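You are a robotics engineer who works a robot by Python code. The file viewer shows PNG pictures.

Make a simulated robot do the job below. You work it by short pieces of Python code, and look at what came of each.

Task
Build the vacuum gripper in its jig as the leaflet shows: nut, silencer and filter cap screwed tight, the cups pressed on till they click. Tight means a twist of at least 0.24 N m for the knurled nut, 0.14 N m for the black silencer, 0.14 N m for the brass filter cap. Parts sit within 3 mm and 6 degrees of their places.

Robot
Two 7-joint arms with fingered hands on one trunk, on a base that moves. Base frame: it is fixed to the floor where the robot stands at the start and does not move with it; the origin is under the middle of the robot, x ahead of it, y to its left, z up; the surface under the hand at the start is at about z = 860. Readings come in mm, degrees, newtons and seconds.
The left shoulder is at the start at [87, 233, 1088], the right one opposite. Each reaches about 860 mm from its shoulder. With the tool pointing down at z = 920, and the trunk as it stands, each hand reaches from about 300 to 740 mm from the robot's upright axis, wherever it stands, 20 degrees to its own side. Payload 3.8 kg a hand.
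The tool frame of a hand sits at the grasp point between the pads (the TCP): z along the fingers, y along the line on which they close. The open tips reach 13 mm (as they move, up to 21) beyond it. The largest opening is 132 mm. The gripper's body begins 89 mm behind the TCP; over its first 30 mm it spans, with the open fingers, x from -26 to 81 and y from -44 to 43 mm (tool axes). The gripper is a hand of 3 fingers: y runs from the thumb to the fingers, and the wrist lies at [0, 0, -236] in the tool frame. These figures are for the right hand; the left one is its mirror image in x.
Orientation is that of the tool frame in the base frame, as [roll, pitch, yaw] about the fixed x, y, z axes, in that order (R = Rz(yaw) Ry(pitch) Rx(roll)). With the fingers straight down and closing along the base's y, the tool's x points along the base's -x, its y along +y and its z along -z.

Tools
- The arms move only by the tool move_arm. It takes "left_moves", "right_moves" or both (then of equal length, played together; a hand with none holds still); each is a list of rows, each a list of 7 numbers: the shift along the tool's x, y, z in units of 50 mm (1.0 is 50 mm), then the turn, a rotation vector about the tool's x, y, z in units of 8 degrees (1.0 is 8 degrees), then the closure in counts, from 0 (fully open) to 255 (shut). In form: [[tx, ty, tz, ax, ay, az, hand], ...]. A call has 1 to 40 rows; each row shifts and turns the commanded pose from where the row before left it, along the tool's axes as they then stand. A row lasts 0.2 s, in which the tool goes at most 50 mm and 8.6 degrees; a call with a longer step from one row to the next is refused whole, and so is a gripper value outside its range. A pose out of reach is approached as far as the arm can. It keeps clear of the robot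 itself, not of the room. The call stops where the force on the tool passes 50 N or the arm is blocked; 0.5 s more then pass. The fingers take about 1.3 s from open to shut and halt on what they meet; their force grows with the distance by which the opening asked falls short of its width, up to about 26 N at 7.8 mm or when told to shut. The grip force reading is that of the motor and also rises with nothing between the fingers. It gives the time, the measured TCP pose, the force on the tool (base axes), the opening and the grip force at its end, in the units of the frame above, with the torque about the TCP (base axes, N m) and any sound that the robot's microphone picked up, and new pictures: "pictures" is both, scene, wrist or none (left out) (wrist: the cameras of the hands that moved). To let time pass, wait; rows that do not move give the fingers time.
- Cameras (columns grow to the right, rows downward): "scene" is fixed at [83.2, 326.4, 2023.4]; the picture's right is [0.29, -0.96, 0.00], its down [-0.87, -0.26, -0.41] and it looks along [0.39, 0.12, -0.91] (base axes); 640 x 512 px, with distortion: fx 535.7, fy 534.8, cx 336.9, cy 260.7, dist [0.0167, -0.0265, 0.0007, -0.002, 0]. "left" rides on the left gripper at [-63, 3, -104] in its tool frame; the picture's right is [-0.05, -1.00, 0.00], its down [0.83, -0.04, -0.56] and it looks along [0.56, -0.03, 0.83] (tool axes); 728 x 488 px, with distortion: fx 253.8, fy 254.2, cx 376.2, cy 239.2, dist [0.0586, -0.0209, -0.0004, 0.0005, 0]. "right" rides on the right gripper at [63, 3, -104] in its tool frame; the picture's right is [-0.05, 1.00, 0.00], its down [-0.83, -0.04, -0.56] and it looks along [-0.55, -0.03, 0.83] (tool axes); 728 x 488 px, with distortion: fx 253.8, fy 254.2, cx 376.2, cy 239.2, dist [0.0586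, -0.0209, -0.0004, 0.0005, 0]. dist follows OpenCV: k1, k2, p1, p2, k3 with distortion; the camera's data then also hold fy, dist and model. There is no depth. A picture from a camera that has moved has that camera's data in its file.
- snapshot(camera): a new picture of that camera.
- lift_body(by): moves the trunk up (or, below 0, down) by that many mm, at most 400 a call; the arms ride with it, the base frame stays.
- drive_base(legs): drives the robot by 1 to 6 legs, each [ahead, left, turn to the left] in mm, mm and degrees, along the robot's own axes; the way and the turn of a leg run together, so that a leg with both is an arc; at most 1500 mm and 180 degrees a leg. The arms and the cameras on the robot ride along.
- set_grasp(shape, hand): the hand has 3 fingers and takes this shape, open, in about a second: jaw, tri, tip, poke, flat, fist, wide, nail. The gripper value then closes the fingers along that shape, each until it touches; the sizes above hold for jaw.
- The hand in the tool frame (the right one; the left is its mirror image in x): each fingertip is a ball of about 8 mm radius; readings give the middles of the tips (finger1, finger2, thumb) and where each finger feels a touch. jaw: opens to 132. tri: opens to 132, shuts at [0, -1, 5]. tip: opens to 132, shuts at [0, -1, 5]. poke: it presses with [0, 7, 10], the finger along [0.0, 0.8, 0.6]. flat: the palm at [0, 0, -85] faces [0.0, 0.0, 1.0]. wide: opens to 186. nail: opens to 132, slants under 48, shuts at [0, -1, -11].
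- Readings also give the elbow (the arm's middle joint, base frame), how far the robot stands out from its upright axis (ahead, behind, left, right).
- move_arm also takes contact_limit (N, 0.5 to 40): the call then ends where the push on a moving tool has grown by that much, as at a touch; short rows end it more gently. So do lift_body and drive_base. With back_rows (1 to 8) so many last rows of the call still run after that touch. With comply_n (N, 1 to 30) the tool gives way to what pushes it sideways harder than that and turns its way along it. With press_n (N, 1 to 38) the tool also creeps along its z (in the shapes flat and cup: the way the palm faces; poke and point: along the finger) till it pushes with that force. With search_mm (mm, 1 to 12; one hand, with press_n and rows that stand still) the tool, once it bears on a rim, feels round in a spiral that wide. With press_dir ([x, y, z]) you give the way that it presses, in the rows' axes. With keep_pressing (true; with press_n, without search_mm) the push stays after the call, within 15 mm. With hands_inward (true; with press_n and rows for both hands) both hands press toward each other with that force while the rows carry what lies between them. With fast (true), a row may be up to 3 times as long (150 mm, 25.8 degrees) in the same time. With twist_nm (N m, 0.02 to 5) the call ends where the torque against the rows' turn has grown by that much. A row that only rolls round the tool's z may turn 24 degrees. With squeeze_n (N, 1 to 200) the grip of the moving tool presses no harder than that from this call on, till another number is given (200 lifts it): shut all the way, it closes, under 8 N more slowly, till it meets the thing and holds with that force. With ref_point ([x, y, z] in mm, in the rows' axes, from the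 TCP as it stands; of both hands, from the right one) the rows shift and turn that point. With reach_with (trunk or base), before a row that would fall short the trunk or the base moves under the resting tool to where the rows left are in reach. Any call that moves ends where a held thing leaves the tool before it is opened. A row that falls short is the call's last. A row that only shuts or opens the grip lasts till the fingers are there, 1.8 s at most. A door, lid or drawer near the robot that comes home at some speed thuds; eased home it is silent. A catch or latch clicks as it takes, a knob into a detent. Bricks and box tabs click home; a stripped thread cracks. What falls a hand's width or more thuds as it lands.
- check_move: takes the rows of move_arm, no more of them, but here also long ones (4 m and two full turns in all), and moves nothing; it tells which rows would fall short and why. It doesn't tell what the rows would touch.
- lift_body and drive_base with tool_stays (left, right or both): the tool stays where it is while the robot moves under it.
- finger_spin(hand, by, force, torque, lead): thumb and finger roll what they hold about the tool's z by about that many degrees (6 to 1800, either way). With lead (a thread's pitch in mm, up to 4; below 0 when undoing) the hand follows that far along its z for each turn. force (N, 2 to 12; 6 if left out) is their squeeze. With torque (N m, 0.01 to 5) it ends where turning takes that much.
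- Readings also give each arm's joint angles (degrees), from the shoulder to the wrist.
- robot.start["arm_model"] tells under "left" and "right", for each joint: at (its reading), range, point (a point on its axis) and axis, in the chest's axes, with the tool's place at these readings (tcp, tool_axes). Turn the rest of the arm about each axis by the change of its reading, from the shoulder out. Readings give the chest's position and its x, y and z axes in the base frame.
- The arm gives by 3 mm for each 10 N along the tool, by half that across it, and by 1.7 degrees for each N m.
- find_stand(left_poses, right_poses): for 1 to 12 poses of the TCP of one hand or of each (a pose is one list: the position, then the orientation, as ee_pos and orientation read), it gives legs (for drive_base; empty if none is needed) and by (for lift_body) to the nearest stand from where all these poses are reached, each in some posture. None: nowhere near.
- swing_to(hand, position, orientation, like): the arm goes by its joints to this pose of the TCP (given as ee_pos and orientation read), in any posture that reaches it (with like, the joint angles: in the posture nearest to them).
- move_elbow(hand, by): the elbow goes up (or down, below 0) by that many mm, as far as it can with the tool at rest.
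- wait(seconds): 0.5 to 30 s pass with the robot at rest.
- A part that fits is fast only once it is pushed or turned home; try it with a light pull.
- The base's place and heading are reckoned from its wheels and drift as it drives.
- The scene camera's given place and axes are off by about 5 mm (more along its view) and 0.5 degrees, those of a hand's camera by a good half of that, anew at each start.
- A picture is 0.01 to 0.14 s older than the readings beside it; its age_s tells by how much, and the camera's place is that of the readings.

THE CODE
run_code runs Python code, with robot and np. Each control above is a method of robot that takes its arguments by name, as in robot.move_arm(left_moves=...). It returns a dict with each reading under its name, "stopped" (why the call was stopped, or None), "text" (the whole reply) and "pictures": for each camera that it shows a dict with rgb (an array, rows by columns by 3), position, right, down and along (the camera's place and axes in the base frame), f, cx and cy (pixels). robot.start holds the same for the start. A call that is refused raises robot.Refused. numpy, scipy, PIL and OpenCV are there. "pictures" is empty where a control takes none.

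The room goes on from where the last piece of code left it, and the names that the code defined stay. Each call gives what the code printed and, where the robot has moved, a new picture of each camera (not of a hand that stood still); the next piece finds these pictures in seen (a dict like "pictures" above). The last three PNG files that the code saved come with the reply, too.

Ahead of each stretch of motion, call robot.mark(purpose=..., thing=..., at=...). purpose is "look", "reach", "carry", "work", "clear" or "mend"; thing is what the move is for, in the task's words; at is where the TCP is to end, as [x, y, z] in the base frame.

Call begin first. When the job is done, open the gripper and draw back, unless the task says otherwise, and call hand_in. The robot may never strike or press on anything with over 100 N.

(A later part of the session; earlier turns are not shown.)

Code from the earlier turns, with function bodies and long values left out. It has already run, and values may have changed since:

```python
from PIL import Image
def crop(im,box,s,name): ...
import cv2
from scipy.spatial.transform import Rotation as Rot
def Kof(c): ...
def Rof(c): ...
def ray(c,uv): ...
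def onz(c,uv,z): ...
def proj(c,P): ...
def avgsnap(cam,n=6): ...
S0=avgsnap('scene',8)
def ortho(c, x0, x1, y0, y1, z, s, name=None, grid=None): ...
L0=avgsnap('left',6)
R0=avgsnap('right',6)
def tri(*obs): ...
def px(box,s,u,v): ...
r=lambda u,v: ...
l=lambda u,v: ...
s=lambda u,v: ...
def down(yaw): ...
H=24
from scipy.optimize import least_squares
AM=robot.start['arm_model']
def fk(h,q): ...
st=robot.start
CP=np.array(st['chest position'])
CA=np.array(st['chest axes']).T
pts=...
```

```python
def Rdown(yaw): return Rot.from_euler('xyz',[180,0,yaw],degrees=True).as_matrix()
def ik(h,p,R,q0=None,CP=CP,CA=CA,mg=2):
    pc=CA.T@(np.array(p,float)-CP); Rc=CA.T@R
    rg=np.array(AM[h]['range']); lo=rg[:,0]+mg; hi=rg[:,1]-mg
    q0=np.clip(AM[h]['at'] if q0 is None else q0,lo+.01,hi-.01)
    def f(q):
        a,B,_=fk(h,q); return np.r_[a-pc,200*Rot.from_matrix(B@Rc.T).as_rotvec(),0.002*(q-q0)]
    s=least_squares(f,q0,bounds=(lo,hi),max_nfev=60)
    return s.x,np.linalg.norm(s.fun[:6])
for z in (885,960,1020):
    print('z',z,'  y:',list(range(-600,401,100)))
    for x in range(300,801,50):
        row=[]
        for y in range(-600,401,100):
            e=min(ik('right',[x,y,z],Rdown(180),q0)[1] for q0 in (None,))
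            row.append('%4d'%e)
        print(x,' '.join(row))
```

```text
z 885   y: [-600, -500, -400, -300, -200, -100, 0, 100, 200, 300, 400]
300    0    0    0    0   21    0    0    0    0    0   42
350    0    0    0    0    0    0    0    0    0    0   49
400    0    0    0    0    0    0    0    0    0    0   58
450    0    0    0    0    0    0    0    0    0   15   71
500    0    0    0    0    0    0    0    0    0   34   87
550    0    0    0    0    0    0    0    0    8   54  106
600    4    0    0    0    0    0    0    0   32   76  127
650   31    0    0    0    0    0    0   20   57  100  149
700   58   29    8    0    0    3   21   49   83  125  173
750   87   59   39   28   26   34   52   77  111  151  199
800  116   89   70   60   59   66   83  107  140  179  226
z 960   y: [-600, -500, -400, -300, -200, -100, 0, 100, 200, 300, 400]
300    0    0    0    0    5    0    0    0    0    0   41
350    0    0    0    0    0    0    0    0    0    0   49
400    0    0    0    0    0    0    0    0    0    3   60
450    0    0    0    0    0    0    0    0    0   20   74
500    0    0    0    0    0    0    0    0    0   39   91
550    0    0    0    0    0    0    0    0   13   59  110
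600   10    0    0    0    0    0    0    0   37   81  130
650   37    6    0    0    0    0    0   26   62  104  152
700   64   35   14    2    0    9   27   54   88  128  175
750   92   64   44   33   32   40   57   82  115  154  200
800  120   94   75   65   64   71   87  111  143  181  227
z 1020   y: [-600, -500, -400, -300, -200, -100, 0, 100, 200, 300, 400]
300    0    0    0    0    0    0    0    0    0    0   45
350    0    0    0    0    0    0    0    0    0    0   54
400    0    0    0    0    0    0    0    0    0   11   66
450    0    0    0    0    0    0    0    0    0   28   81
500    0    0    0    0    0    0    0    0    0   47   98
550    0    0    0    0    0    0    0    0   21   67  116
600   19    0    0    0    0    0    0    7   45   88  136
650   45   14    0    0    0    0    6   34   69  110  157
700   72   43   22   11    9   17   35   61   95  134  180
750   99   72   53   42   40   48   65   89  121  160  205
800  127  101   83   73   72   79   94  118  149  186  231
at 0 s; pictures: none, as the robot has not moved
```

```python
def Reul(o): return Rot.from_euler('xyz',o,degrees=True).as_matrix()
def row_to(p0,R0,p1,R1,g):
    return list(R0.T@(np.array(p1,float)-p0)/50)+list(np.degrees(Rot.from_matrix(R0.T@R1).as_rotvec())/8)+[g]
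p0=np.array(st['right_ee_pos']); Rr0=Reul(st['right_orientation'])
for x in (690,710,730,750,770,790,820,860):
    t=robot.check_move(right_moves=[row_to(p0,Rr0,[x,-230,880],Rdown(180),0)])
    print(x,t['text'].replace('\n',' | '))
for x in (320,300,280,260,240):
    t=robot.check_move(right_moves=[row_to(p0,Rr0,[400,-230,960],Rdown(180),0),row_to(np.array([400,-230,960.]),Rdown(180),[x,-230,890],Rdown(180),0)])
    print(x,t['text'].replace('\n',' | '))
```

```text
690 every row is in reach | right fingertips at the last pose, as now bent (base frame): [[678.0, -156.0, 875.0], [702.0, -156.0, 875.0], [690.0, -305.0, 876.0]]
710 every row is in reach | right fingertips at the last pose, as now bent (base frame): [[698.0, -156.0, 875.0], [722.0, -156.0, 875.0], [710.0, -305.0, 876.0]]
730 right hand would fall short: row 1 (row 1: the arm is stretched; short by 26.0 mm and 0.0 degrees; no clear posture reaches the last pose from here; it does with the base 100.0 mm ahead and 0.0 to the left; it does with the tool turned by [21.0, -21.0, 0.0] degrees about the base axes; with reach_with the robot looks for a place from which the rows are in reach) | right fingertips at the last pose, as now bent (base frame): [[718.0, -156.0, 875.0], [742.0, -156.0, 875.0], [730.0, -305.0, 876.0]]
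750 right hand would fall short: row 1 (row 1: the arm is stretched; short by 52.0 mm and 0.0 degrees; no clear posture reaches the last pose from here; it does with the base 100.0 mm ahead and 0.0 to the left; it does with the tool turned by [0.0, -30.0, 0.0] degrees about the base axes; with reach_with the robot looks for a place from which the rows are in reach) | right fingertips at the last pose, as now bent (base frame): [[738.0, -156.0, 875.0], [762.0, -156.0, 875.0], [750.0, -305.0, 876.0]]
770 right hand would fall short: row 1 (row 1: the arm is stretched; short by 78.0 mm and 0.0 degrees; no clear posture reaches the last pose from here; it does with the base 200.0 mm ahead and 0.0 to the left; it does with the tool turned by [0.0, -30.0, 0.0] degrees about the base axes; with reach_with the robot looks for a place from which the rows are in reach) | right fingertips at the last pose, as now bent (base frame): [[758.0, -156.0, 875.0], [782.0, -156.0, 875.0], [770.0, -305.0, 876.0]]
790 right hand would fall short: row 1 (row 1: the arm is stretched; short by 99.0 mm and 0.0 degrees; no clear posture reaches the last pose from here; it does with the base 200.0 mm ahead and 0.0 to the left; with reach_with the robot looks for a place from which the rows are in reach) | right fingertips at the last pose, as now bent (base frame): [[778.0, -156.0, 875.0], [802.0, -156.0, 875.0], [790.0, -305.0, 876.0]]
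820 right hand would fall short: row 1 (row 1: the arm is stretched; short by 137.0 mm and 0.0 degrees; no clear posture reaches the last pose from here; it does with the base 200.0 mm ahead and 0.0 to the left; with reach_with the robot looks for a place from which the rows are in reach) | right fingertips at the last pose, as now bent (base frame): [[808.0, -156.0, 875.0], [832.0, -156.0, 875.0], [820.0, -305.0, 876.0]]
860 right hand would fall short: row 1 (row 1: the arm is stretched; short by 180.0 mm and 0.0 degrees; no clear posture reaches the last pose from here; it does with the base 200.0 mm ahead and 0.0 to the left; with reach_with the robot looks for a place from which the rows are in reach) | right fingertips at the last pose, as now bent (base frame): [[848.0, -156.0, 875.0], [872.0, -156.0, 875.0], [860.0, -305.0, 876.0]]
320 every row is in reach | right fingertips at the last pose, as now bent (base frame): [[308.0, -156.0, 885.0], [332.0, -156.0, 885.0], [320.0, -305.0, 886.0]]
300 right hand would fall short: row 2 (row 2: joint 4, 6 at its end (1 is at the shoulder); short by 25.0 mm and 0.0 degrees; another posture of the arm reaches the last pose; with reach_with the robot looks for a place from which the rows are in reach) | right fingertips at the last pose, as now bent (base frame): [[288.0, -156.0, 885.0], [312.0, -156.0, 885.0], [300.0, -305.0, 886.0]]
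280 right hand would fall short: row 2 (row 2: joint 4, 6 at its end (1 is at the shoulder); short by 44.0 mm and 0.0 degrees; the last pose is in reach with the trunk moved by 50.0 mm; with reach_with the robot looks for a place from which the rows are in reach) | right fingertips at the last pose, as now bent (base frame): [[268.0, -156.0, 885.0], [292.0, -156.0, 885.0], [280.0, -305.0, 886.0]]
260 right hand would fall short: row 2 (row 2: joint 4, 6 at its end (1 is at the shoulder); short by 63.0 mm and 0.0 degrees; the last pose is in reach with the trunk moved by 100.0 mm; with reach_with the robot looks for a place from which the rows are in reach) | right fingertips at the last pose, as now bent (base frame): [[248.0, -156.0, 885.0], [272.0, -156.0, 885.0], [260.0, -305.0, 886.0]]
240 right hand would fall short: row 2 (row 2: joint 4, 6 at its end (1 is at the shoulder); short by 81.0 mm and 0.0 degrees; the last pose is in reach with the trunk moved by 100.0 mm; with reach_with the robot looks for a place from which the rows are in reach) | right fingertips at the last pose, as now bent (base frame): [[228.0, -156.0, 885.0], [252.0, -156.0, 885.0], [240.0, -305.0, 886.0]]
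at 0 s; pictures: scene
```

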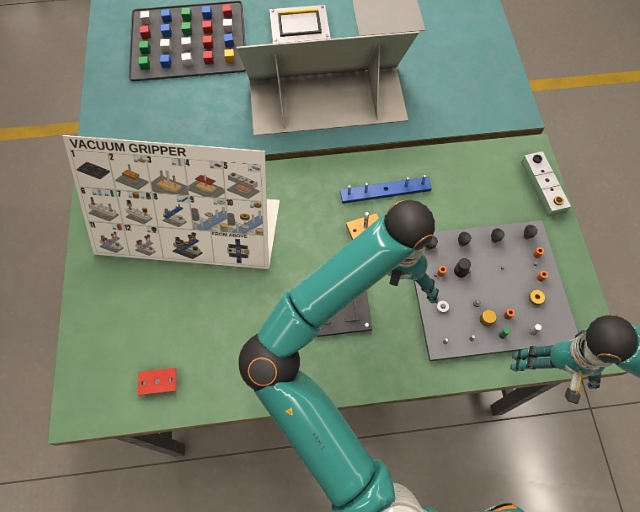

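```python
for xn,xf in [(240,600),(240,640),(240,660),(240,680),(240,700),(200,640),(200,680),(260,700),(280,700)]:
    t=robot.find_stand(right_poses=[[xn,-230,890,180,0,180],[xf,-230,880,180,0,180]])
    print(xn,xf,t['legs'],t['by'])
```

```text
240 600 [[75.0, 225.0, 0.0]] 0.0
240 640 [[150.0, 150.0, 0.0]] -200.0
240 660 [[150.0, 150.0, 0.0]] -200.0
240 680 [[150.0, 150.0, 0.0]] -200.0
240 700 [[150.0, 150.0, 0.0]] -200.0
200 640 [[150.0, 150.0, 0.0]] -200.0
200 680 [[150.0, 150.0, 0.0]] -200.0
260 700 [[150.0, 150.0, 0.0]] -200.0
280 700 [[150.0, 150.0, 0.0]] -200.0
at 0 s; pictures: scene
```

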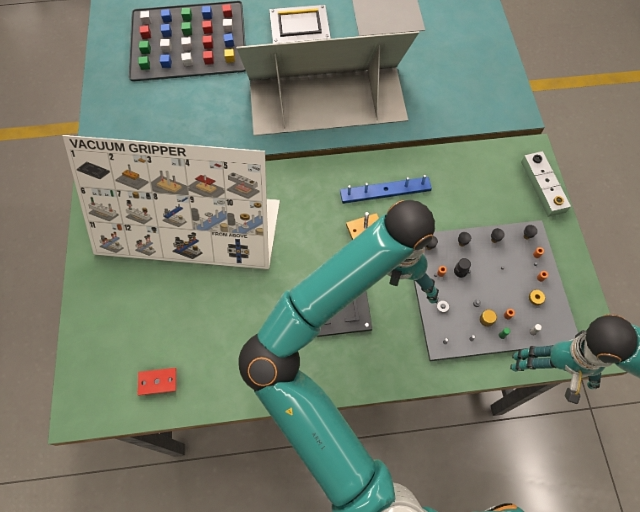

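```python
robot.mark(purpose="reach",thing="base plate",at=[685,440,900])
t=robot.lift_body(by=90); print(t['text'])
```

```text
clock: 1.7
left_ee_pos: [469.8, 335.2, 1199.8]
left_orientation: [179.9, -0.5, -180.0]
left_ft_force: [0.3, -0.7, -0.1]
left_moment: [0.01, 0.01, 0.02]
left_gripper_width: 132.0
left_grip_force: 0.1
left_shape: jaw
left_fingertips: [[-11.7, 73.8, 5.3], [11.5, 74.2, 5.0], [0.4, -74.4, 4.4]]
left_joint angles: [110.9, 77.1, -65.0, 82.2, 107.5, -115.3, 125.4]
left_elbow: [237.2, 465.7, 1303.2]
right_ee_pos: [438.7, -11.8, 1073.8]
right_orientation: [180.0, -0.5, 180.0]
right_ft_force: [0.8, 0.1, -0.1]
right_moment: [-0.02, 0.01, 0.01]
right_gripper_width: 131.6
right_grip_force: 0.1
right_shape: jaw
right_fingertips: [[12.3, 73.9, 5.4], [-12.2, 74.3, 5.5], [0.5, -74.5, 3.6]]
right_joint angles: [96.6, 31.0, -47.8, 91.4, 89.7, -114.4, -10.1]
right_elbow: [361.6, -274.6, 1188.8]
trunk travel left (down, up): [-465.0, 17.0]
robot x, y, heading: [0.2, 0.7, 0.3]
stands out: [558.0, 280.0, 531.0, 342.0]
chest position: [-1.6, 1.0, 1169.5]
chest axes: [[0.979, -0.0001, -0.2038], [0.0001, 1.0, -0.0001], [0.2038, 0.0001, 0.979]]
at 2 s; pictures: scene, right, left
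```

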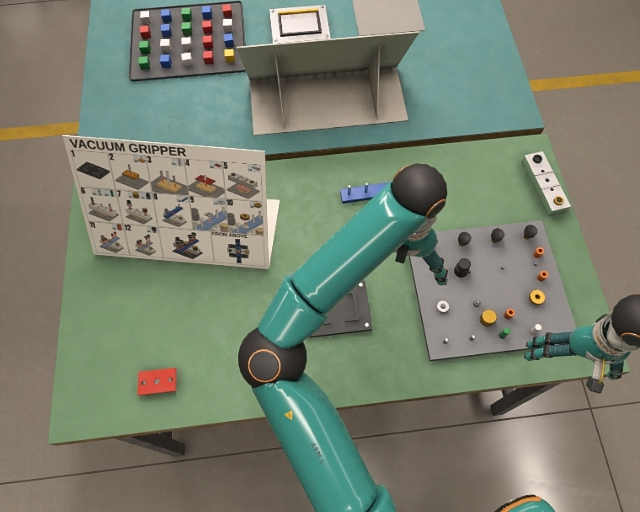

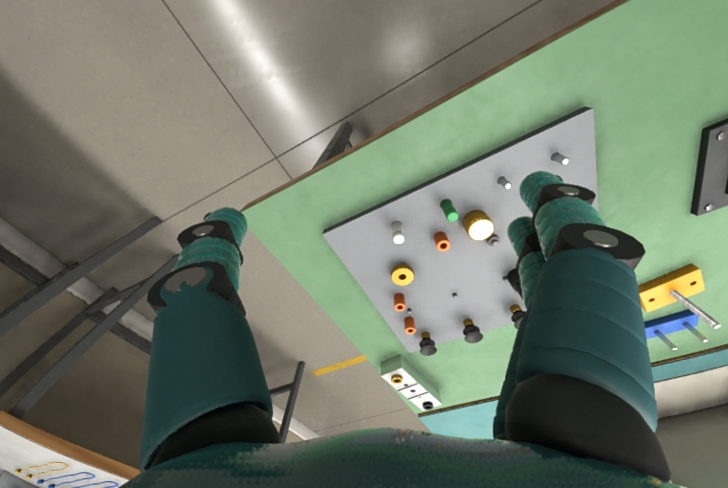

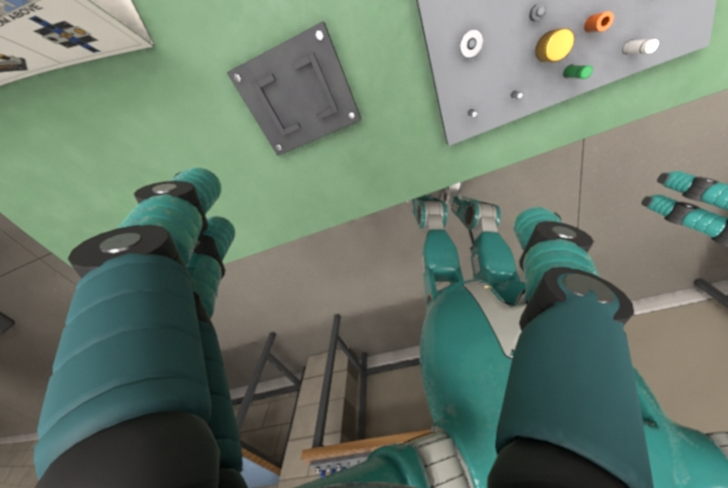

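```python
L1=seen['left']; R1=seen['right']; st1=t
CP1=np.array(t['chest position']); CA1=np.array(t['chest axes']).T
def inchest(c,CP,CA):
    d=dict(c); d['position']=CA.T@(c['position']-CP)
    for k in ('right','down','along'): d[k]=CA.T@c[k]
    return d
crop(L1['rgb'],(330,160,728,488),3.4,'a.png')
a=inchest(L0,CP,CA); b=inchest(L1,CP1,CA1)
for p,q in [((458,293),(463,281)),((502,333),(510,357))]:
    X,e=tri((a,p),(b,q)); print(X,e,CP+CA@X,CP1+CA1@X)
```

```text
[ 142.71   79.64 -347.54] [0.76 0.76] [ 11.83  78.94 698.72] [ 67.29  80.59 800.17]
[160.77  93.98 -82.04] [0.58 0.58] [147.51  93.28 927.65] [ 139.08   94.95 1056.41]
at 2 s; pictures: a.png
```

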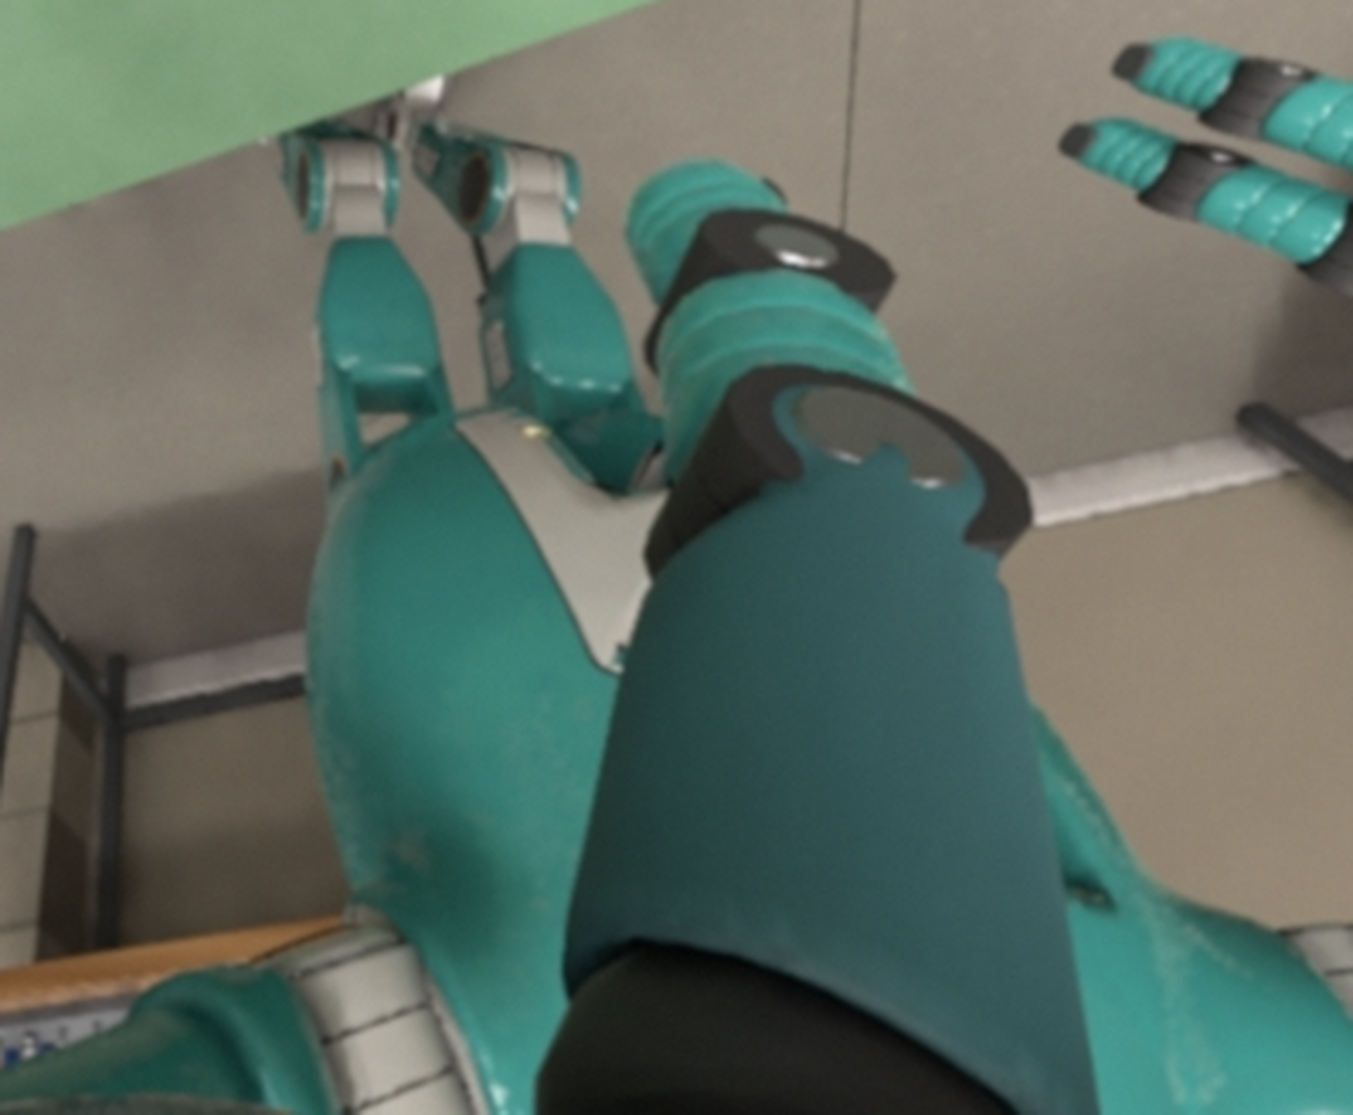

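```python
b0=onz(S0,[(94,254)],860); b1=onz(S0,[(268.5,268)],860); e=(b1-b0)/np.linalg.norm(b1-b0)
for uv,bb in [((63,135.5),b0),((264.5,151),b1)]:
    d=ray(S0,[uv])[0]; tt=((bb-S0['position'])@e)/(d@e); print(bb,S0['position']+tt*d)
def Rz(a): return Rot.from_euler('z',a,degrees=True).as_matrix()
HT=24.2
def W(D,U,z): return Rz(HT)@np.array([D,U,z],float)
def T(p): return Rz(-HT)@np.array(p,float)
r=lambda c,u,v:(c,(u,v))
print('plate hole',tri((R0,px((290,100),3.4,1412,831)),(R1,(651.5,299))))
stand=W(232,115,0); hd=HT+10
CPs=stand+Rz(hd)@CP1; CAs=Rz(hd)@CA1
items={'jig':(625,217,900),'jigHi':(625,217,1010),'far stud':(715,217,960),'plate':(808,125,880),'bar':(917,48,875),'body':(870,-357,885),'pin1':(512,-16,890),'pin2':(512,-80,890),'pin2hi':(512,-80,970),'green':(515,-147,900),'greenhi':(515,-147,980),'white':(515,-218,900),'cup':(735,-258,905)}
q=None
for k,v in items.items():
    out=[]
    for yaw in (180,90,270):
        qq,e=ik('right',W(*v),Rdown(HT+yaw),st1['right_joint angles'],CPs,CAs); out.append('%3d'%e+str(np.round(qq).astype(int)))
    print(k.ljust(9),*out)
for k,v in {'gasket':(500,615,880),'jig':(625,217,900),'jigHi':(625,217,1000)}.items():
    out=[]
    for yaw in (0,90,-90):
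        qq,e=ik('left',W(*v),Rdown(HT+yaw),[97,31,-48,91,90,-110,0],CPs,CAs); out.append('%3d'%e+str(np.round(qq).astype(int)))
    print(k.ljust(9),*out)
```

```text
[ 434.84 1036.66  860.  ] [ 584.03 1067.58 1115.63]
[519.85 626.61 860.  ] [ 669.51  657.64 1112.97]
plate hole (array([732.75, 442.41, 862.07]), array([0.45, 0.45]))
jig         0[  82   24  -60   97   74 -101    5]   0[  74   18  -51   97   64 -111   91]   0[ 86  26 -66  98  78 -96 -84]
jigHi       0[  92   25  -53   97   85 -110    8]   0[  90   23  -49   97   82 -113   97]   0[  93   26  -55   97   86 -108  -82]
far stud    0[  90   24  -57   79   78 -103  -11]   0[  87   22  -50   78   72 -107   78]   0[  93   26  -62   79   82  -99 -100]
plate       0[ 81  30 -55  66  71 -95 -32]   0[ 79  28 -49  66  65 -99  57]   0[  87   33  -66   67   80  -89 -120]
bar         2[ 94  19 -62  11  78 -84 -70]   2[ 93  18 -44  11  60 -86  20]   2[  95   19  -71   11   87  -83 -160]
body        0[ 73  64 -52  33  82 -87 -97]   0[ 72  64 -50  33  81 -88  -7]  25[  72   74  -65   54   90  -79 -170]
pin1       18[  49   52  -40  142   77 -113    7]  18[  49   52  -39  142   77 -113   97]  18[  49   52  -40  142   77 -113  -83]
pin2       28[  34   60  -22  142   79 -113   -8]  27[  34   60  -22  142   79 -113   82]  28[  34   60  -22  142   79 -113  -98]
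pin2hi     31[  49   68  -19  142  101 -113    0]  31[  49   68  -19  142  101 -113   90]  31[  49   68  -19  142  101 -113  -90]
green      24[  14   68    0  142   83 -110  -24]  23[  14   68    0  142   83 -110   66]  24[  14   68    0  142   83 -110 -114]
greenhi     9[-64 110  78 142 104 -78 -23]   9[-64 110  78 142 104 -78  67]   9[ -64  110   78  142  104  -78 -113]
white       0[-47  97  42 142  85 -72 -34]   7[ -6 145 -22 142 109 -24  44]   7[  -6  145  -22  142  109  -24 -136]
cup         0[ 38  80 -22  97  82 -94 -58]   0[ 39  80 -23  97  83 -94  32]   0[  43   84  -31   98   87  -89 -147]
gasket      0[ 20  95 -20 114  89 -77 -71]   0[ 45 102 -52 116  94 -67  19]   0[  61  104  -70  116   94  -65 -161]
jig         0[ 80  35 -61 106  77 -99 -16]   0[  73   31  -52  106   71 -107   71]   0[  84   37  -66  106   80  -95 -105]
jigHi       0[  88   36  -53  106   87 -108  -14]   0[  86   34  -50  106   85 -111   76]   0[  90   37  -56  106   89 -105 -104]
at 2 s; pictures: none, as the robot has not moved
```

```python
PICS=[]
def logpics(t,tag=''):
    for k,c in t.get('pictures',{}).items():
        c=dict(c); c['cam']=k; c['tag']=tag
        if k!='scene': c['ee']=np.array(t[k+'_ee_pos']); c['eo']=np.array(t[k+'_orientation'])
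        PICS.append(c)
for c,s_,k in [(L0,st,'left'),(R0,st,'right'),(L1,st1,'left'),(R1,st1,'right')]:
    c['cam']=k; c['tag']='pre'; c['ee']=np.array(s_[k+'_ee_pos']); c['eo']=np.array(s_[k+'_orientation']); PICS.append(c)
    Rt=Reul(c['eo']); print(k,Rt.T@(c['position']-c['ee']),np.round(Rt.T@Rof(c),4).tolist())
goal=W(195,115,0)[:2]; th=np.radians(HT+10)
V=np.array([[np.sin(th),-(1-np.cos(th))],[1-np.cos(th),np.sin(th)]])/th
leg=np.linalg.solve(V,goal); print(goal,leg)
robot.mark(purpose="reach",thing="base plate",at=[700,440,900])
t=robot.drive_base(legs=[[float(leg[0]),float(leg[1]),float(np.degrees(th))]]); print(t['text'])
```

```text
left [ -61.62    2.64 -104.52] [[-0.051, 0.831, 0.554], [-0.9987, -0.0431, -0.0273], [0.0012, -0.5546, 0.8321]]
right [  64.     3.4 -104.6] [[-0.0518, -0.8299, -0.5554], [0.9987, -0.0425, -0.0297], [0.0011, -0.5562, 0.831]]
left [ -62.29    3.28 -105.04] [[-0.0529, 0.8301, 0.5551], [-0.9986, -0.0435, -0.0301], [-0.0008, -0.5559, 0.8312]]
right [  61.82    4.3  -104.86] [[-0.0526, -0.8292, -0.5565], [0.9986, -0.0455, -0.0267], [-0.0032, -0.5571, 0.8304]]
[130.72 184.83] [181.98 140.29]
clock: 4.3
left_ee_pos: [329.1, 721.3, 1202.9]
left_orientation: [179.9, -0.1, -146.2]
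left_ft_force: [0.2, -0.2, 0.9]
left_moment: [0.02, -0.01, -0.03]
left_gripper_width: 132.0
left_grip_force: 0.0
left_shape: jaw
left_fingertips: [[-11.7, 73.8, 5.3], [11.5, 74.2, 5.0], [0.4, -74.4, 4.4]]
left_joint angles: [111.1, 77.2, -64.9, 82.3, 107.5, -115.3, 125.5]
left_elbow: [60.0, 702.0, 1304.1]
right_ee_pos: [497.1, 416.9, 1076.5]
right_orientation: [179.8, -0.1, -146.2]
right_ft_force: [0.2, -0.8, -0.6]
right_moment: [0.01, 0.01, -0.01]
right_gripper_width: 131.6
right_grip_force: 0.1
right_shape: jaw
right_fingertips: [[12.3, 73.9, 5.4], [-12.2, 74.3, 5.5], [0.5, -74.5, 3.6]]
right_joint angles: [96.8, 31.1, -47.7, 91.5, 89.7, -114.5, -10.0]
right_elbow: [579.2, 158.2, 1187.6]
trunk travel left (down, up): [-465.0, 17.0]
robot x, y, heading: [127.0, 184.9, 33.6]
stands out: [555.0, 280.0, 531.0, 342.0]
chest position: [124.6, 181.0, 1169.7]
chest axes: [[0.8135, 0.5456, -0.2016], [-0.557, 0.8305, 0.0002], [0.1675, 0.1121, 0.9795]]
at 4 s; pictures: scene, right, left
```

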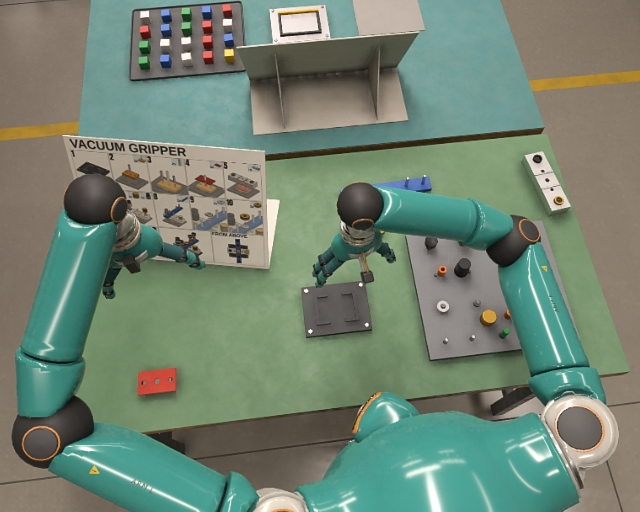

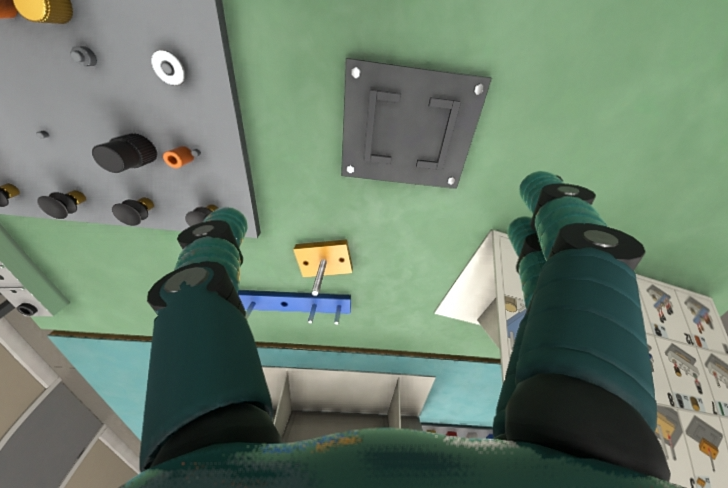

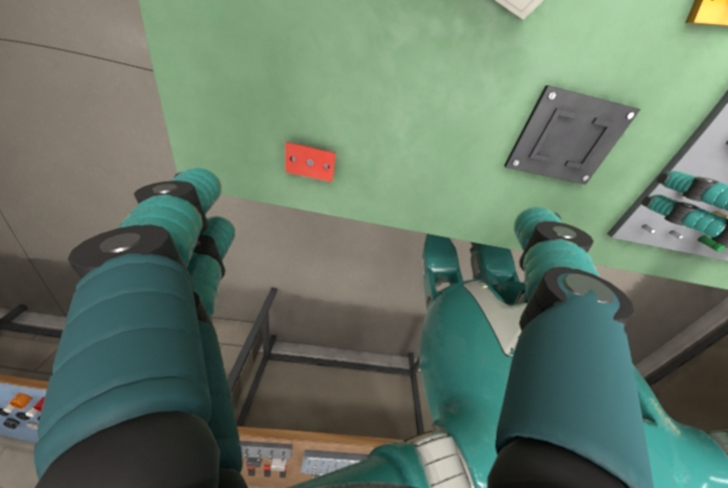

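```python
LAST=t
RT=Rz(HT)
def camT(c):
    d=dict(c)
    for k in ('position','right','down','along'): d[k]=RT.T@np.array(c[k],float)
    return d
def pose(h,t=None):
    t=t or LAST
    return RT.T@np.array(t[h+'_ee_pos']), RT.T@Reul(t[h+'_orientation'])
def grab(h,n=4,tag=''):
    c=camT(avgsnap(h,n)); c['cam']=h; c['tag']=tag
    if h!='scene': c['p'],c['R']=pose(h)
    P2.append(c); return c
P2=[]
R2=grab('right',6,'stand'); L2=grab('left',6,'stand'); S2=grab('scene',6,'stand')
for c in (R2,L2): print(c['R'].T@(c['position']-c['p']),np.round(c['R'].T@Rof(c),4).tolist())
ortho(R2,540,960,-150,330,866,3,'a.png',grid=50)
crop(R2['rgb'],(220,220,380,340),8,'b.png')
crop(R2['rgb'],(325,45,505,200),7,'c.png')
```

```text
[  62.38    4.7  -105.08] [[-0.0526, -0.8296, -0.5559], [0.9986, -0.0439, -0.0291], [-0.0003, -0.5566, 0.8308]]
[ -63.37    3.61 -104.  ] [[-0.0526, 0.831, 0.5538], [-0.9986, -0.0423, -0.0314], [-0.0027, -0.5547, 0.8321]]
at 4 s; pictures: a.png, b.png, c.png
```

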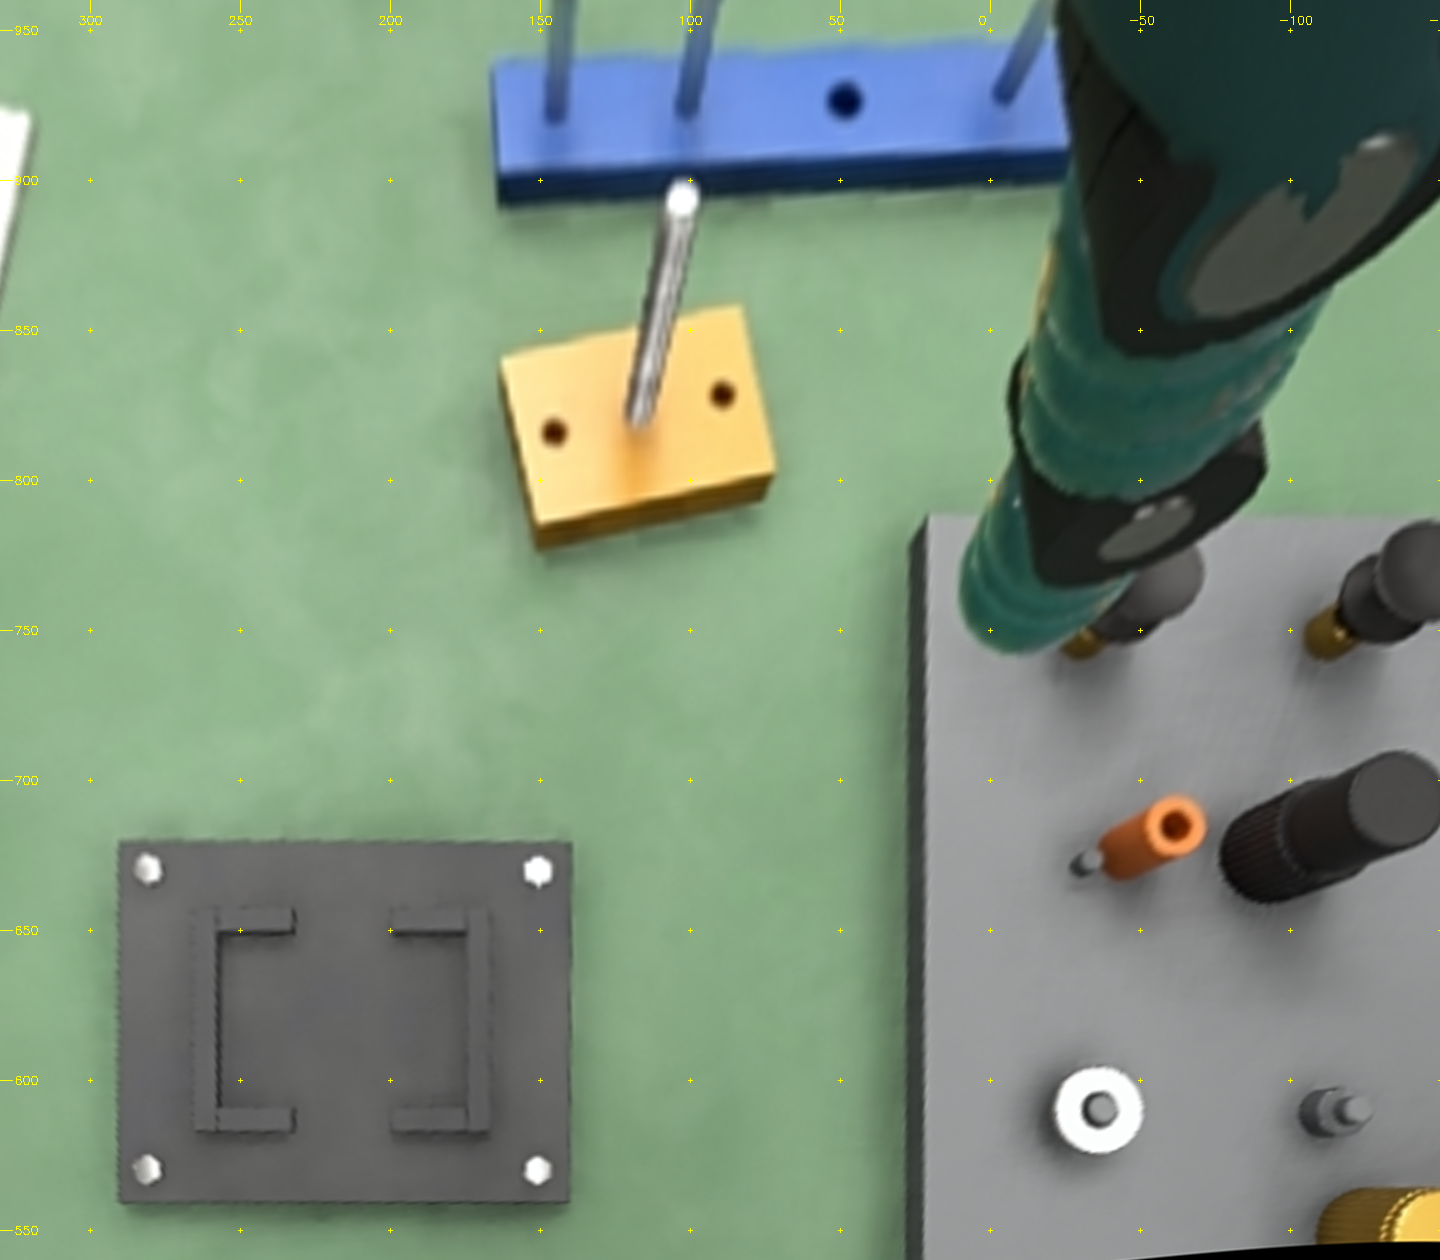

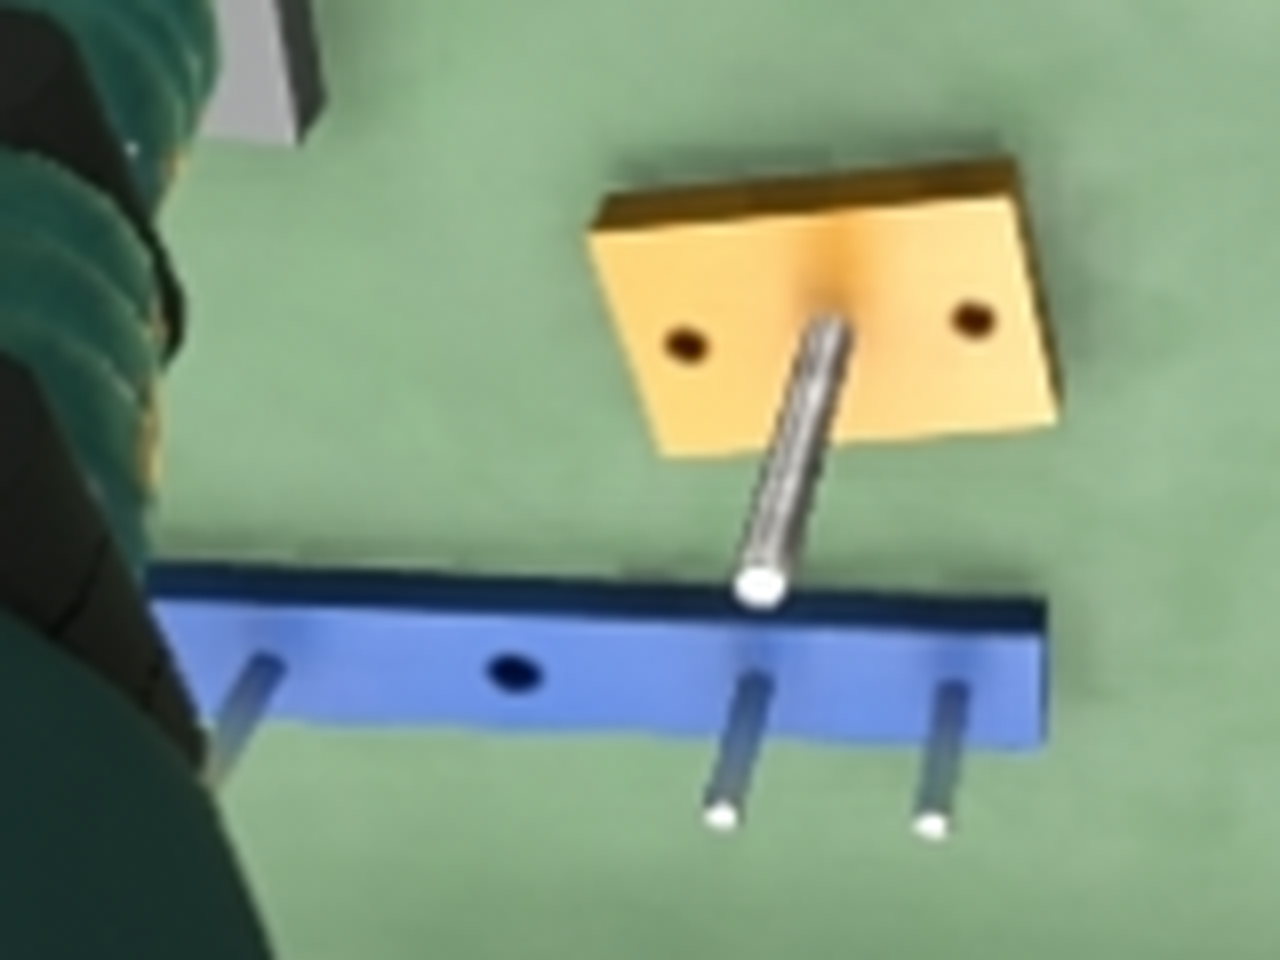

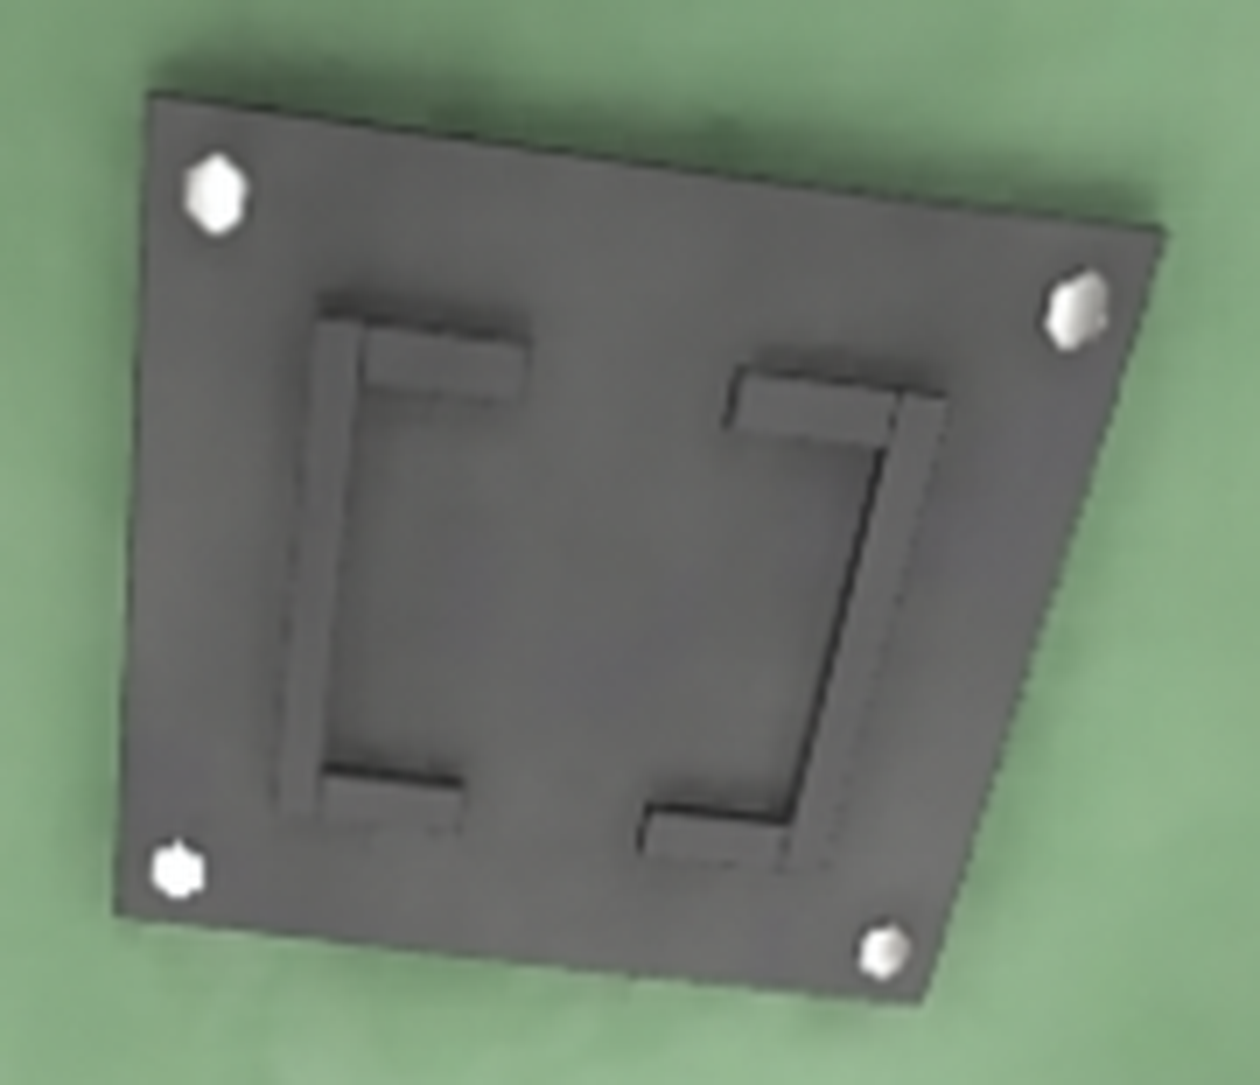

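```python
from scipy.spatial.transform import Slerp
GRIP={'left':0,'right':0}
def yawof(R): return np.degrees(np.arctan2(R[1,0],R[0,0]))%360
def tilt(R): return np.degrees(np.arcsin(R[:2,2]))
def dense(pts,rad):
    pts=[np.array(p,float) for p in pts]; out=[pts[0]]
    for i in range(1,len(pts)-1):
        a,b,c=pts[i-1],pts[i],pts[i+1]
        la,lc=np.linalg.norm(b-a),np.linalg.norm(c-b)
        r_=min(rad,la*(0.5 if i>1 else 0.6),lc*(0.5 if i<len(pts)-2 else 0.6))
        s0=b+(a-b)/max(la,1e-9)*r_; s1=b+(c-b)/max(lc,1e-9)*r_
        for u in np.linspace(0,1,12): out.append((1-u)**2*s0+2*u*(1-u)*b+u*u*s1)
    out.append(pts[-1]); return np.array(out)
def plan(p0,R0,pts,R1,g0,g1,v=42,rad=40,n=None,rspan=(0,1),gspan=(0,1),w=8.0):
    P=dense([p0]+list(pts),rad); s=np.r_[0,np.cumsum(np.linalg.norm(np.diff(P,axis=0),axis=1))]; Ltot=s[-1]
    rv=Rot.from_matrix(R0.T@R1).as_rotvec()
    pure=np.linalg.norm(rv[:2])<1e-9
    def gen(n):
        u=np.arange(1,n+1)/n
        if n>=4:
            k=np.minimum(np.minimum(np.arange(n)+.8,n-np.arange(n)-.4)/2.0,1); u=np.cumsum(k)/k.sum()
        ps=np.array([np.interp(u*Ltot,s,P[:,j]) for j in range(3)]).T if Ltot>1e-9 else np.tile(p0,(n,1))
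        ur=np.clip((u-rspan[0])/(rspan[1]-rspan[0]),0,1); ug=np.clip((u-gspan[0])/(gspan[1]-gspan[0]),0,1)
        rows=[];p,R=p0,R0
        for i in range(n):
            Rn=R0@Rot.from_rotvec(rv*ur[i]).as_matrix()
            rows.append([float(x) for x in row_to(p,R,ps[i],Rn,g0+(g1-g0)*ug[i])]); p,R=ps[i],Rn
        return rows
    if n: return gen(n)
    for n in range(1,41):
        rows=gen(n); A=np.array(rows)
        if (np.linalg.norm(A[:,:3],axis=1)*50).max()<=v and (np.linalg.norm(A[:,3:6],axis=1)*8).max()<=w: return rows
    raise ValueError('too long')
def show(t,h):
    p,R=pose(h,t)
    print(h,'p',p,'yaw %.1f'%yawof(R),'tilt',tilt(R),'F',RT.T@np.array(t[h+'_ft_force']),'M',RT.T@np.array(t[h+'_moment']),'w',t[h+'_gripper_width'],'gf',t[h+'_grip_force'],'stop:',t['stopped'])
    known=('clock','left_','right_','trunk','robot x','stands','chest')
    for ln in t['text'].split('\n'):
        if not ln.startswith(known) or 'touch' in ln: print('   >',ln)
    print('   tips',t[h+'_fingertips'],'q',t[h+'_joint angles'])
def mv(h,rows,**kw):
    global LAST
    t=robot.move_arm(**{h+'_moves':rows},**kw); LAST=t; GRIP[h]=rows[-1][6]; show(t,h); return t
def mark(purpose,thing,p): robot.mark(purpose=purpose,thing=thing,at=[float(x) for x in np.round(RT@np.array(p,float),1)])
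def go(h,pts,R1=None,g=None,start=None,check=True,pk={},**kw):
    p0,R0=start or pose(h)
    if R1 is None: R1=R0
    if np.isscalar(R1): R1=Rdown(R1)
    rows=plan(p0,R0,pts,R1,GRIP[h],GRIP[h] if g is None else g,**pk)
    if check:
        c=robot.check_move(**{h+'_moves':rows})['text']
        if not c.startswith('every row'): print('CHECK',c); return None
    return mv(h,rows,**kw)
hl=onz(R2,[px((220,220),8,686,345),px((220,220),8,974,320)],876); print(hl,hl.mean(0),np.linalg.norm(hl[0]-hl[1]),np.degrees(np.arctan2(*(hl[1]-hl[0])[1::-1])))
pc=hl.mean(0)
mark('reach','base plate',[pc[0],pc[1],875])
go('right',[[pc[0],pc[1],985]],102.7,g=70)
R3=grab('right',4,'above plate'); print(R3['R'].T@(R3['position']-R3['p']),np.round(R3['R'].T@Rof(R3),4).tolist())
```

```text
[[819.93  91.78 876.  ]
 [807.8  146.22 876.  ]] [813.87 119.   876.  ] 55.77510953844826 102.55219796060858
right p [813.18 119.34 985.6 ] yaw 102.8 tilt [ 0.02 -0.1 ] F [ 1.   -0.45 -0.2 ] M [-0.02 -0.01 -0.02] w 92.6 gf 0.0 stop: None
   > right joints allow a turn about the tool's z of: [130.0, -200.0]
   tips [[12.8, 54.8, 5.0], [-12.0, 55.5, 5.4], [0.0, -57.8, 4.3]] q [99.3, 29.8, -65.5, 47.8, 85.6, -96.3, 35.2]
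[  65.17    3.17 -104.11] [[-0.0525, -0.8312, -0.5535], [0.9986, -0.0423, -0.0312], [0.0025, -0.5544, 0.8323]]
at 7 s; pictures: scene, right
```

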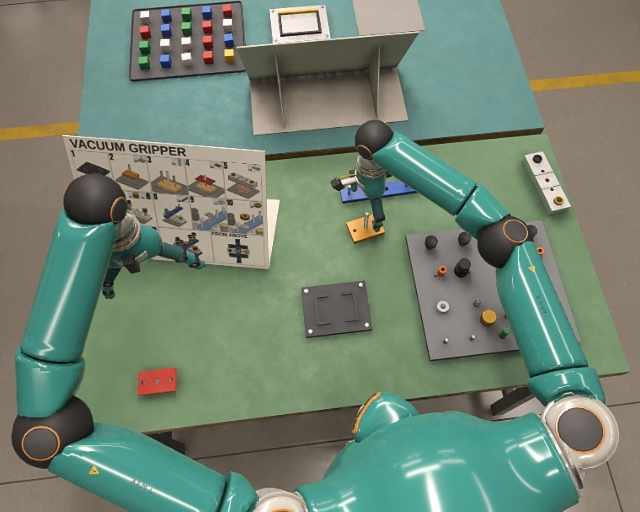

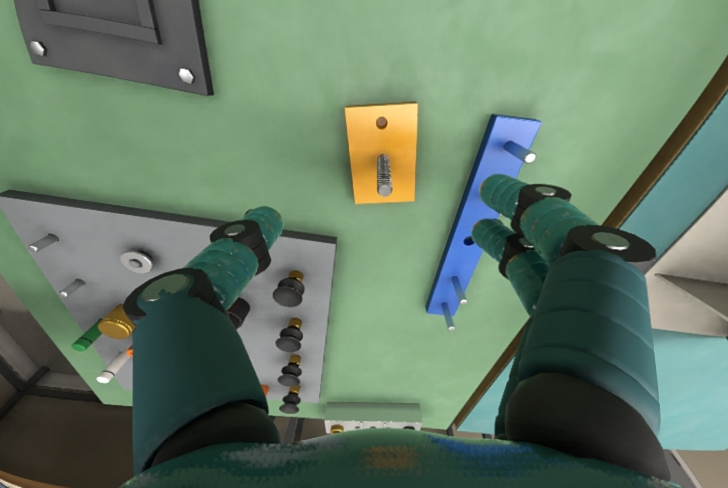

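```python
from scipy.ndimage import map_coordinates, gaussian_filter1d
def edges(c,P,Tn,rng=2.5,sign=0,chan=None):
    uv=proj(c,P).reshape(-1,2); d=proj(c,P+0.05*Tn).reshape(-1,2)-uv; d/=np.linalg.norm(d,axis=1,keepdims=True)
    nrm=np.c_[d[:,1],-d[:,0]]
    ss=np.arange(-rng-1,rng+1.01,0.1)
    X=uv[:,None,:]+ss[None,:,None]*nrm[:,None,:]
    if 'spl' not in c:
        from scipy.ndimage import spline_filter
        c['spl']=[spline_filter(c['rgb'][...,k].astype(float),3) for k in range(3)]
    prof=np.stack([map_coordinates(c['spl'][k],[X[...,1],X[...,0]],order=3,prefilter=False,mode='nearest') for k in range(3)],-1)
    g=gaussian_filter1d(prof,4,axis=1,order=1)*10
    if chan is not None: m=g@np.array(chan,float); m=m*sign if sign else np.abs(m)
    elif sign: m=g.mean(-1)*sign
    else: m=np.linalg.norm(g,axis=-1)/1.73
    m=m[:,10:-10]; i=m.argmax(1); s_=ss[10:-10][i]
    ok=(i>0)&(i<m.shape[1]-1)&(uv[:,0]>2)&(uv[:,1]>2)&(uv[:,0]<c['rgb'].shape[1]-3)&(uv[:,1]<c['rgb'].shape[0]-3)
    st_=m[np.arange(len(i)),i]*ok
    return uv+s_[:,None]*nrm,st_,nrm
def fit_circle(c,ctr,r,fixr=False,arc=(0,360),rng=2.5,sign=0,chan=None,it=3,v=False):
    ctr=np.array(ctr,float); a=np.radians(np.linspace(arc[0],arc[1],48,endpoint=False))
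    for k in range(it):
        P=ctr+r*np.c_[np.cos(a),np.sin(a),0*a]; Tn=np.c_[-np.sin(a),np.cos(a),0*a]
        e,s_,n=edges(c,P,Tn,rng if k==0 else min(rng,1.5),sign,chan)
        ok=s_>0.25*np.percentile(s_,70)
        if ok.sum()<8: return None
        Q=onz(c,e[ok],ctr[2])[:,:2]
        f=lambda x:np.linalg.norm(Q-x[:2],axis=1)-(r if fixr else x[2])
        s=least_squares(f,[ctr[0],ctr[1],r],loss='soft_l1',f_scale=0.15); ctr[:2]=s.x[:2]
        if not fixr: r=s.x[2]
    if v: print('circle',ctr,'r %.2f'%r,'rms %.2f'%np.std(s.fun),ok.sum())
    return ctr,r,np.std(s.fun)
def fit_line(c,A,B,rng=3,sign=0,chan=None,span=(0.08,0.92)):
    A=np.array(A,float);B=np.array(B,float)
    for k in range(3):
        u=np.linspace(*span,40); P=A+u[:,None]*(B-A); tn=(B-A)/np.linalg.norm(B-A)
        e,s_,n=edges(c,P,np.tile(tn,(40,1)),rng if k==0 else 1.5,sign,chan)
        ok=s_>0.3*np.percentile(s_,60)
        Q=onz(c,e[ok],A[2]); nn=np.array([-tn[1],tn[0],0]); uu=(Q-A)@tn/np.linalg.norm(B-A); dd=(Q-A)@nn
        s=least_squares(lambda x:dd-x[0]*(1-uu)-x[1]*uu,[np.median(dd)]*2,loss='cauchy',f_scale=0.2)
        A=A+s.x[0]*nn; B=B+s.x[1]*nn
    return A,B
def isect(l1,l2):
    (A,B),(C,D_)=l1,l2; t_=np.linalg.solve(np.c_[(B-A)[:2],(C-D_)[:2]],(C-A)[:2]); return A+t_[0]*(B-A)
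def fit_quad(c,C,**kw):
    Ls=[fit_line(c,C[i],C[(i+1)%4],**kw) for i in range(4)]
    return np.array([isect(Ls[i-1],Ls[i]) for i in range(4)])
def rect(ctr,yaw,a,b): return np.array([np.array(ctr,float)+Rz(yaw)@np.array([sx*a/2,sy*b/2,0]) for sx,sy in ((-1,-1),(1,-1),(1,1),(-1,1))])
def circ(ctr,r,n=48): a=np.linspace(0,2*np.pi,n+1); return np.array(ctr,float)+r*np.c_[np.cos(a),np.sin(a),0*a]
def view(c,ctr,half,name=None,curves=(),marks=(),size=900,gain=1,gamma=1):
    uv=proj(c,ctr) if len(ctr)==3 else np.array(ctr,float)
    hx,hy=(half,half) if np.isscalar(half) else half
    x0,y0=int(round(uv[0]-hx)),int(round(uv[1]-hy)); s=max(1,int(round(size/(2*max(hx,hy)))))
    I=np.array(Image.fromarray(c['rgb']).crop((x0,y0,x0+2*hx,y0+2*hy)).resize((2*hx*s,2*hy*s),Image.BICUBIC))
    if gain!=1 or gamma!=1: I=np.clip(255*(I/255.*gain)**gamma,0,255).astype(np.uint8)
    cv=lambda P:(proj(c,P).reshape(-1,2)-[x0,y0]+.5)*s-.5
    cols=[(255,0,255),(0,255,255),(255,255,0),(0,255,0),(255,0,0)]
    for i,P in enumerate(curves): cv2.polylines(I,[np.round(cv(P)*16).astype(np.int32)],False,cols[i%5],1,cv2.LINE_AA,4)
    for i,P in enumerate(marks):
        q=cv(P)[0]; cv2.drawMarker(I,(int(round(q[0])),int(round(q[1]))),cols[i%5],0,12,1)
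    if name: Image.fromarray(I).save(name); print(name,'origin',(x0,y0),'scale',s)
    return I
view(R3,(440,170),(110,85),'a.png',size=1500)
view(R3,(180,215),(180,215),'b.png',size=1300)
```

```text
a.png origin (330, 85) scale 7
b.png origin (0, 0) scale 3
at 7 s; pictures: a.png, b.png
```

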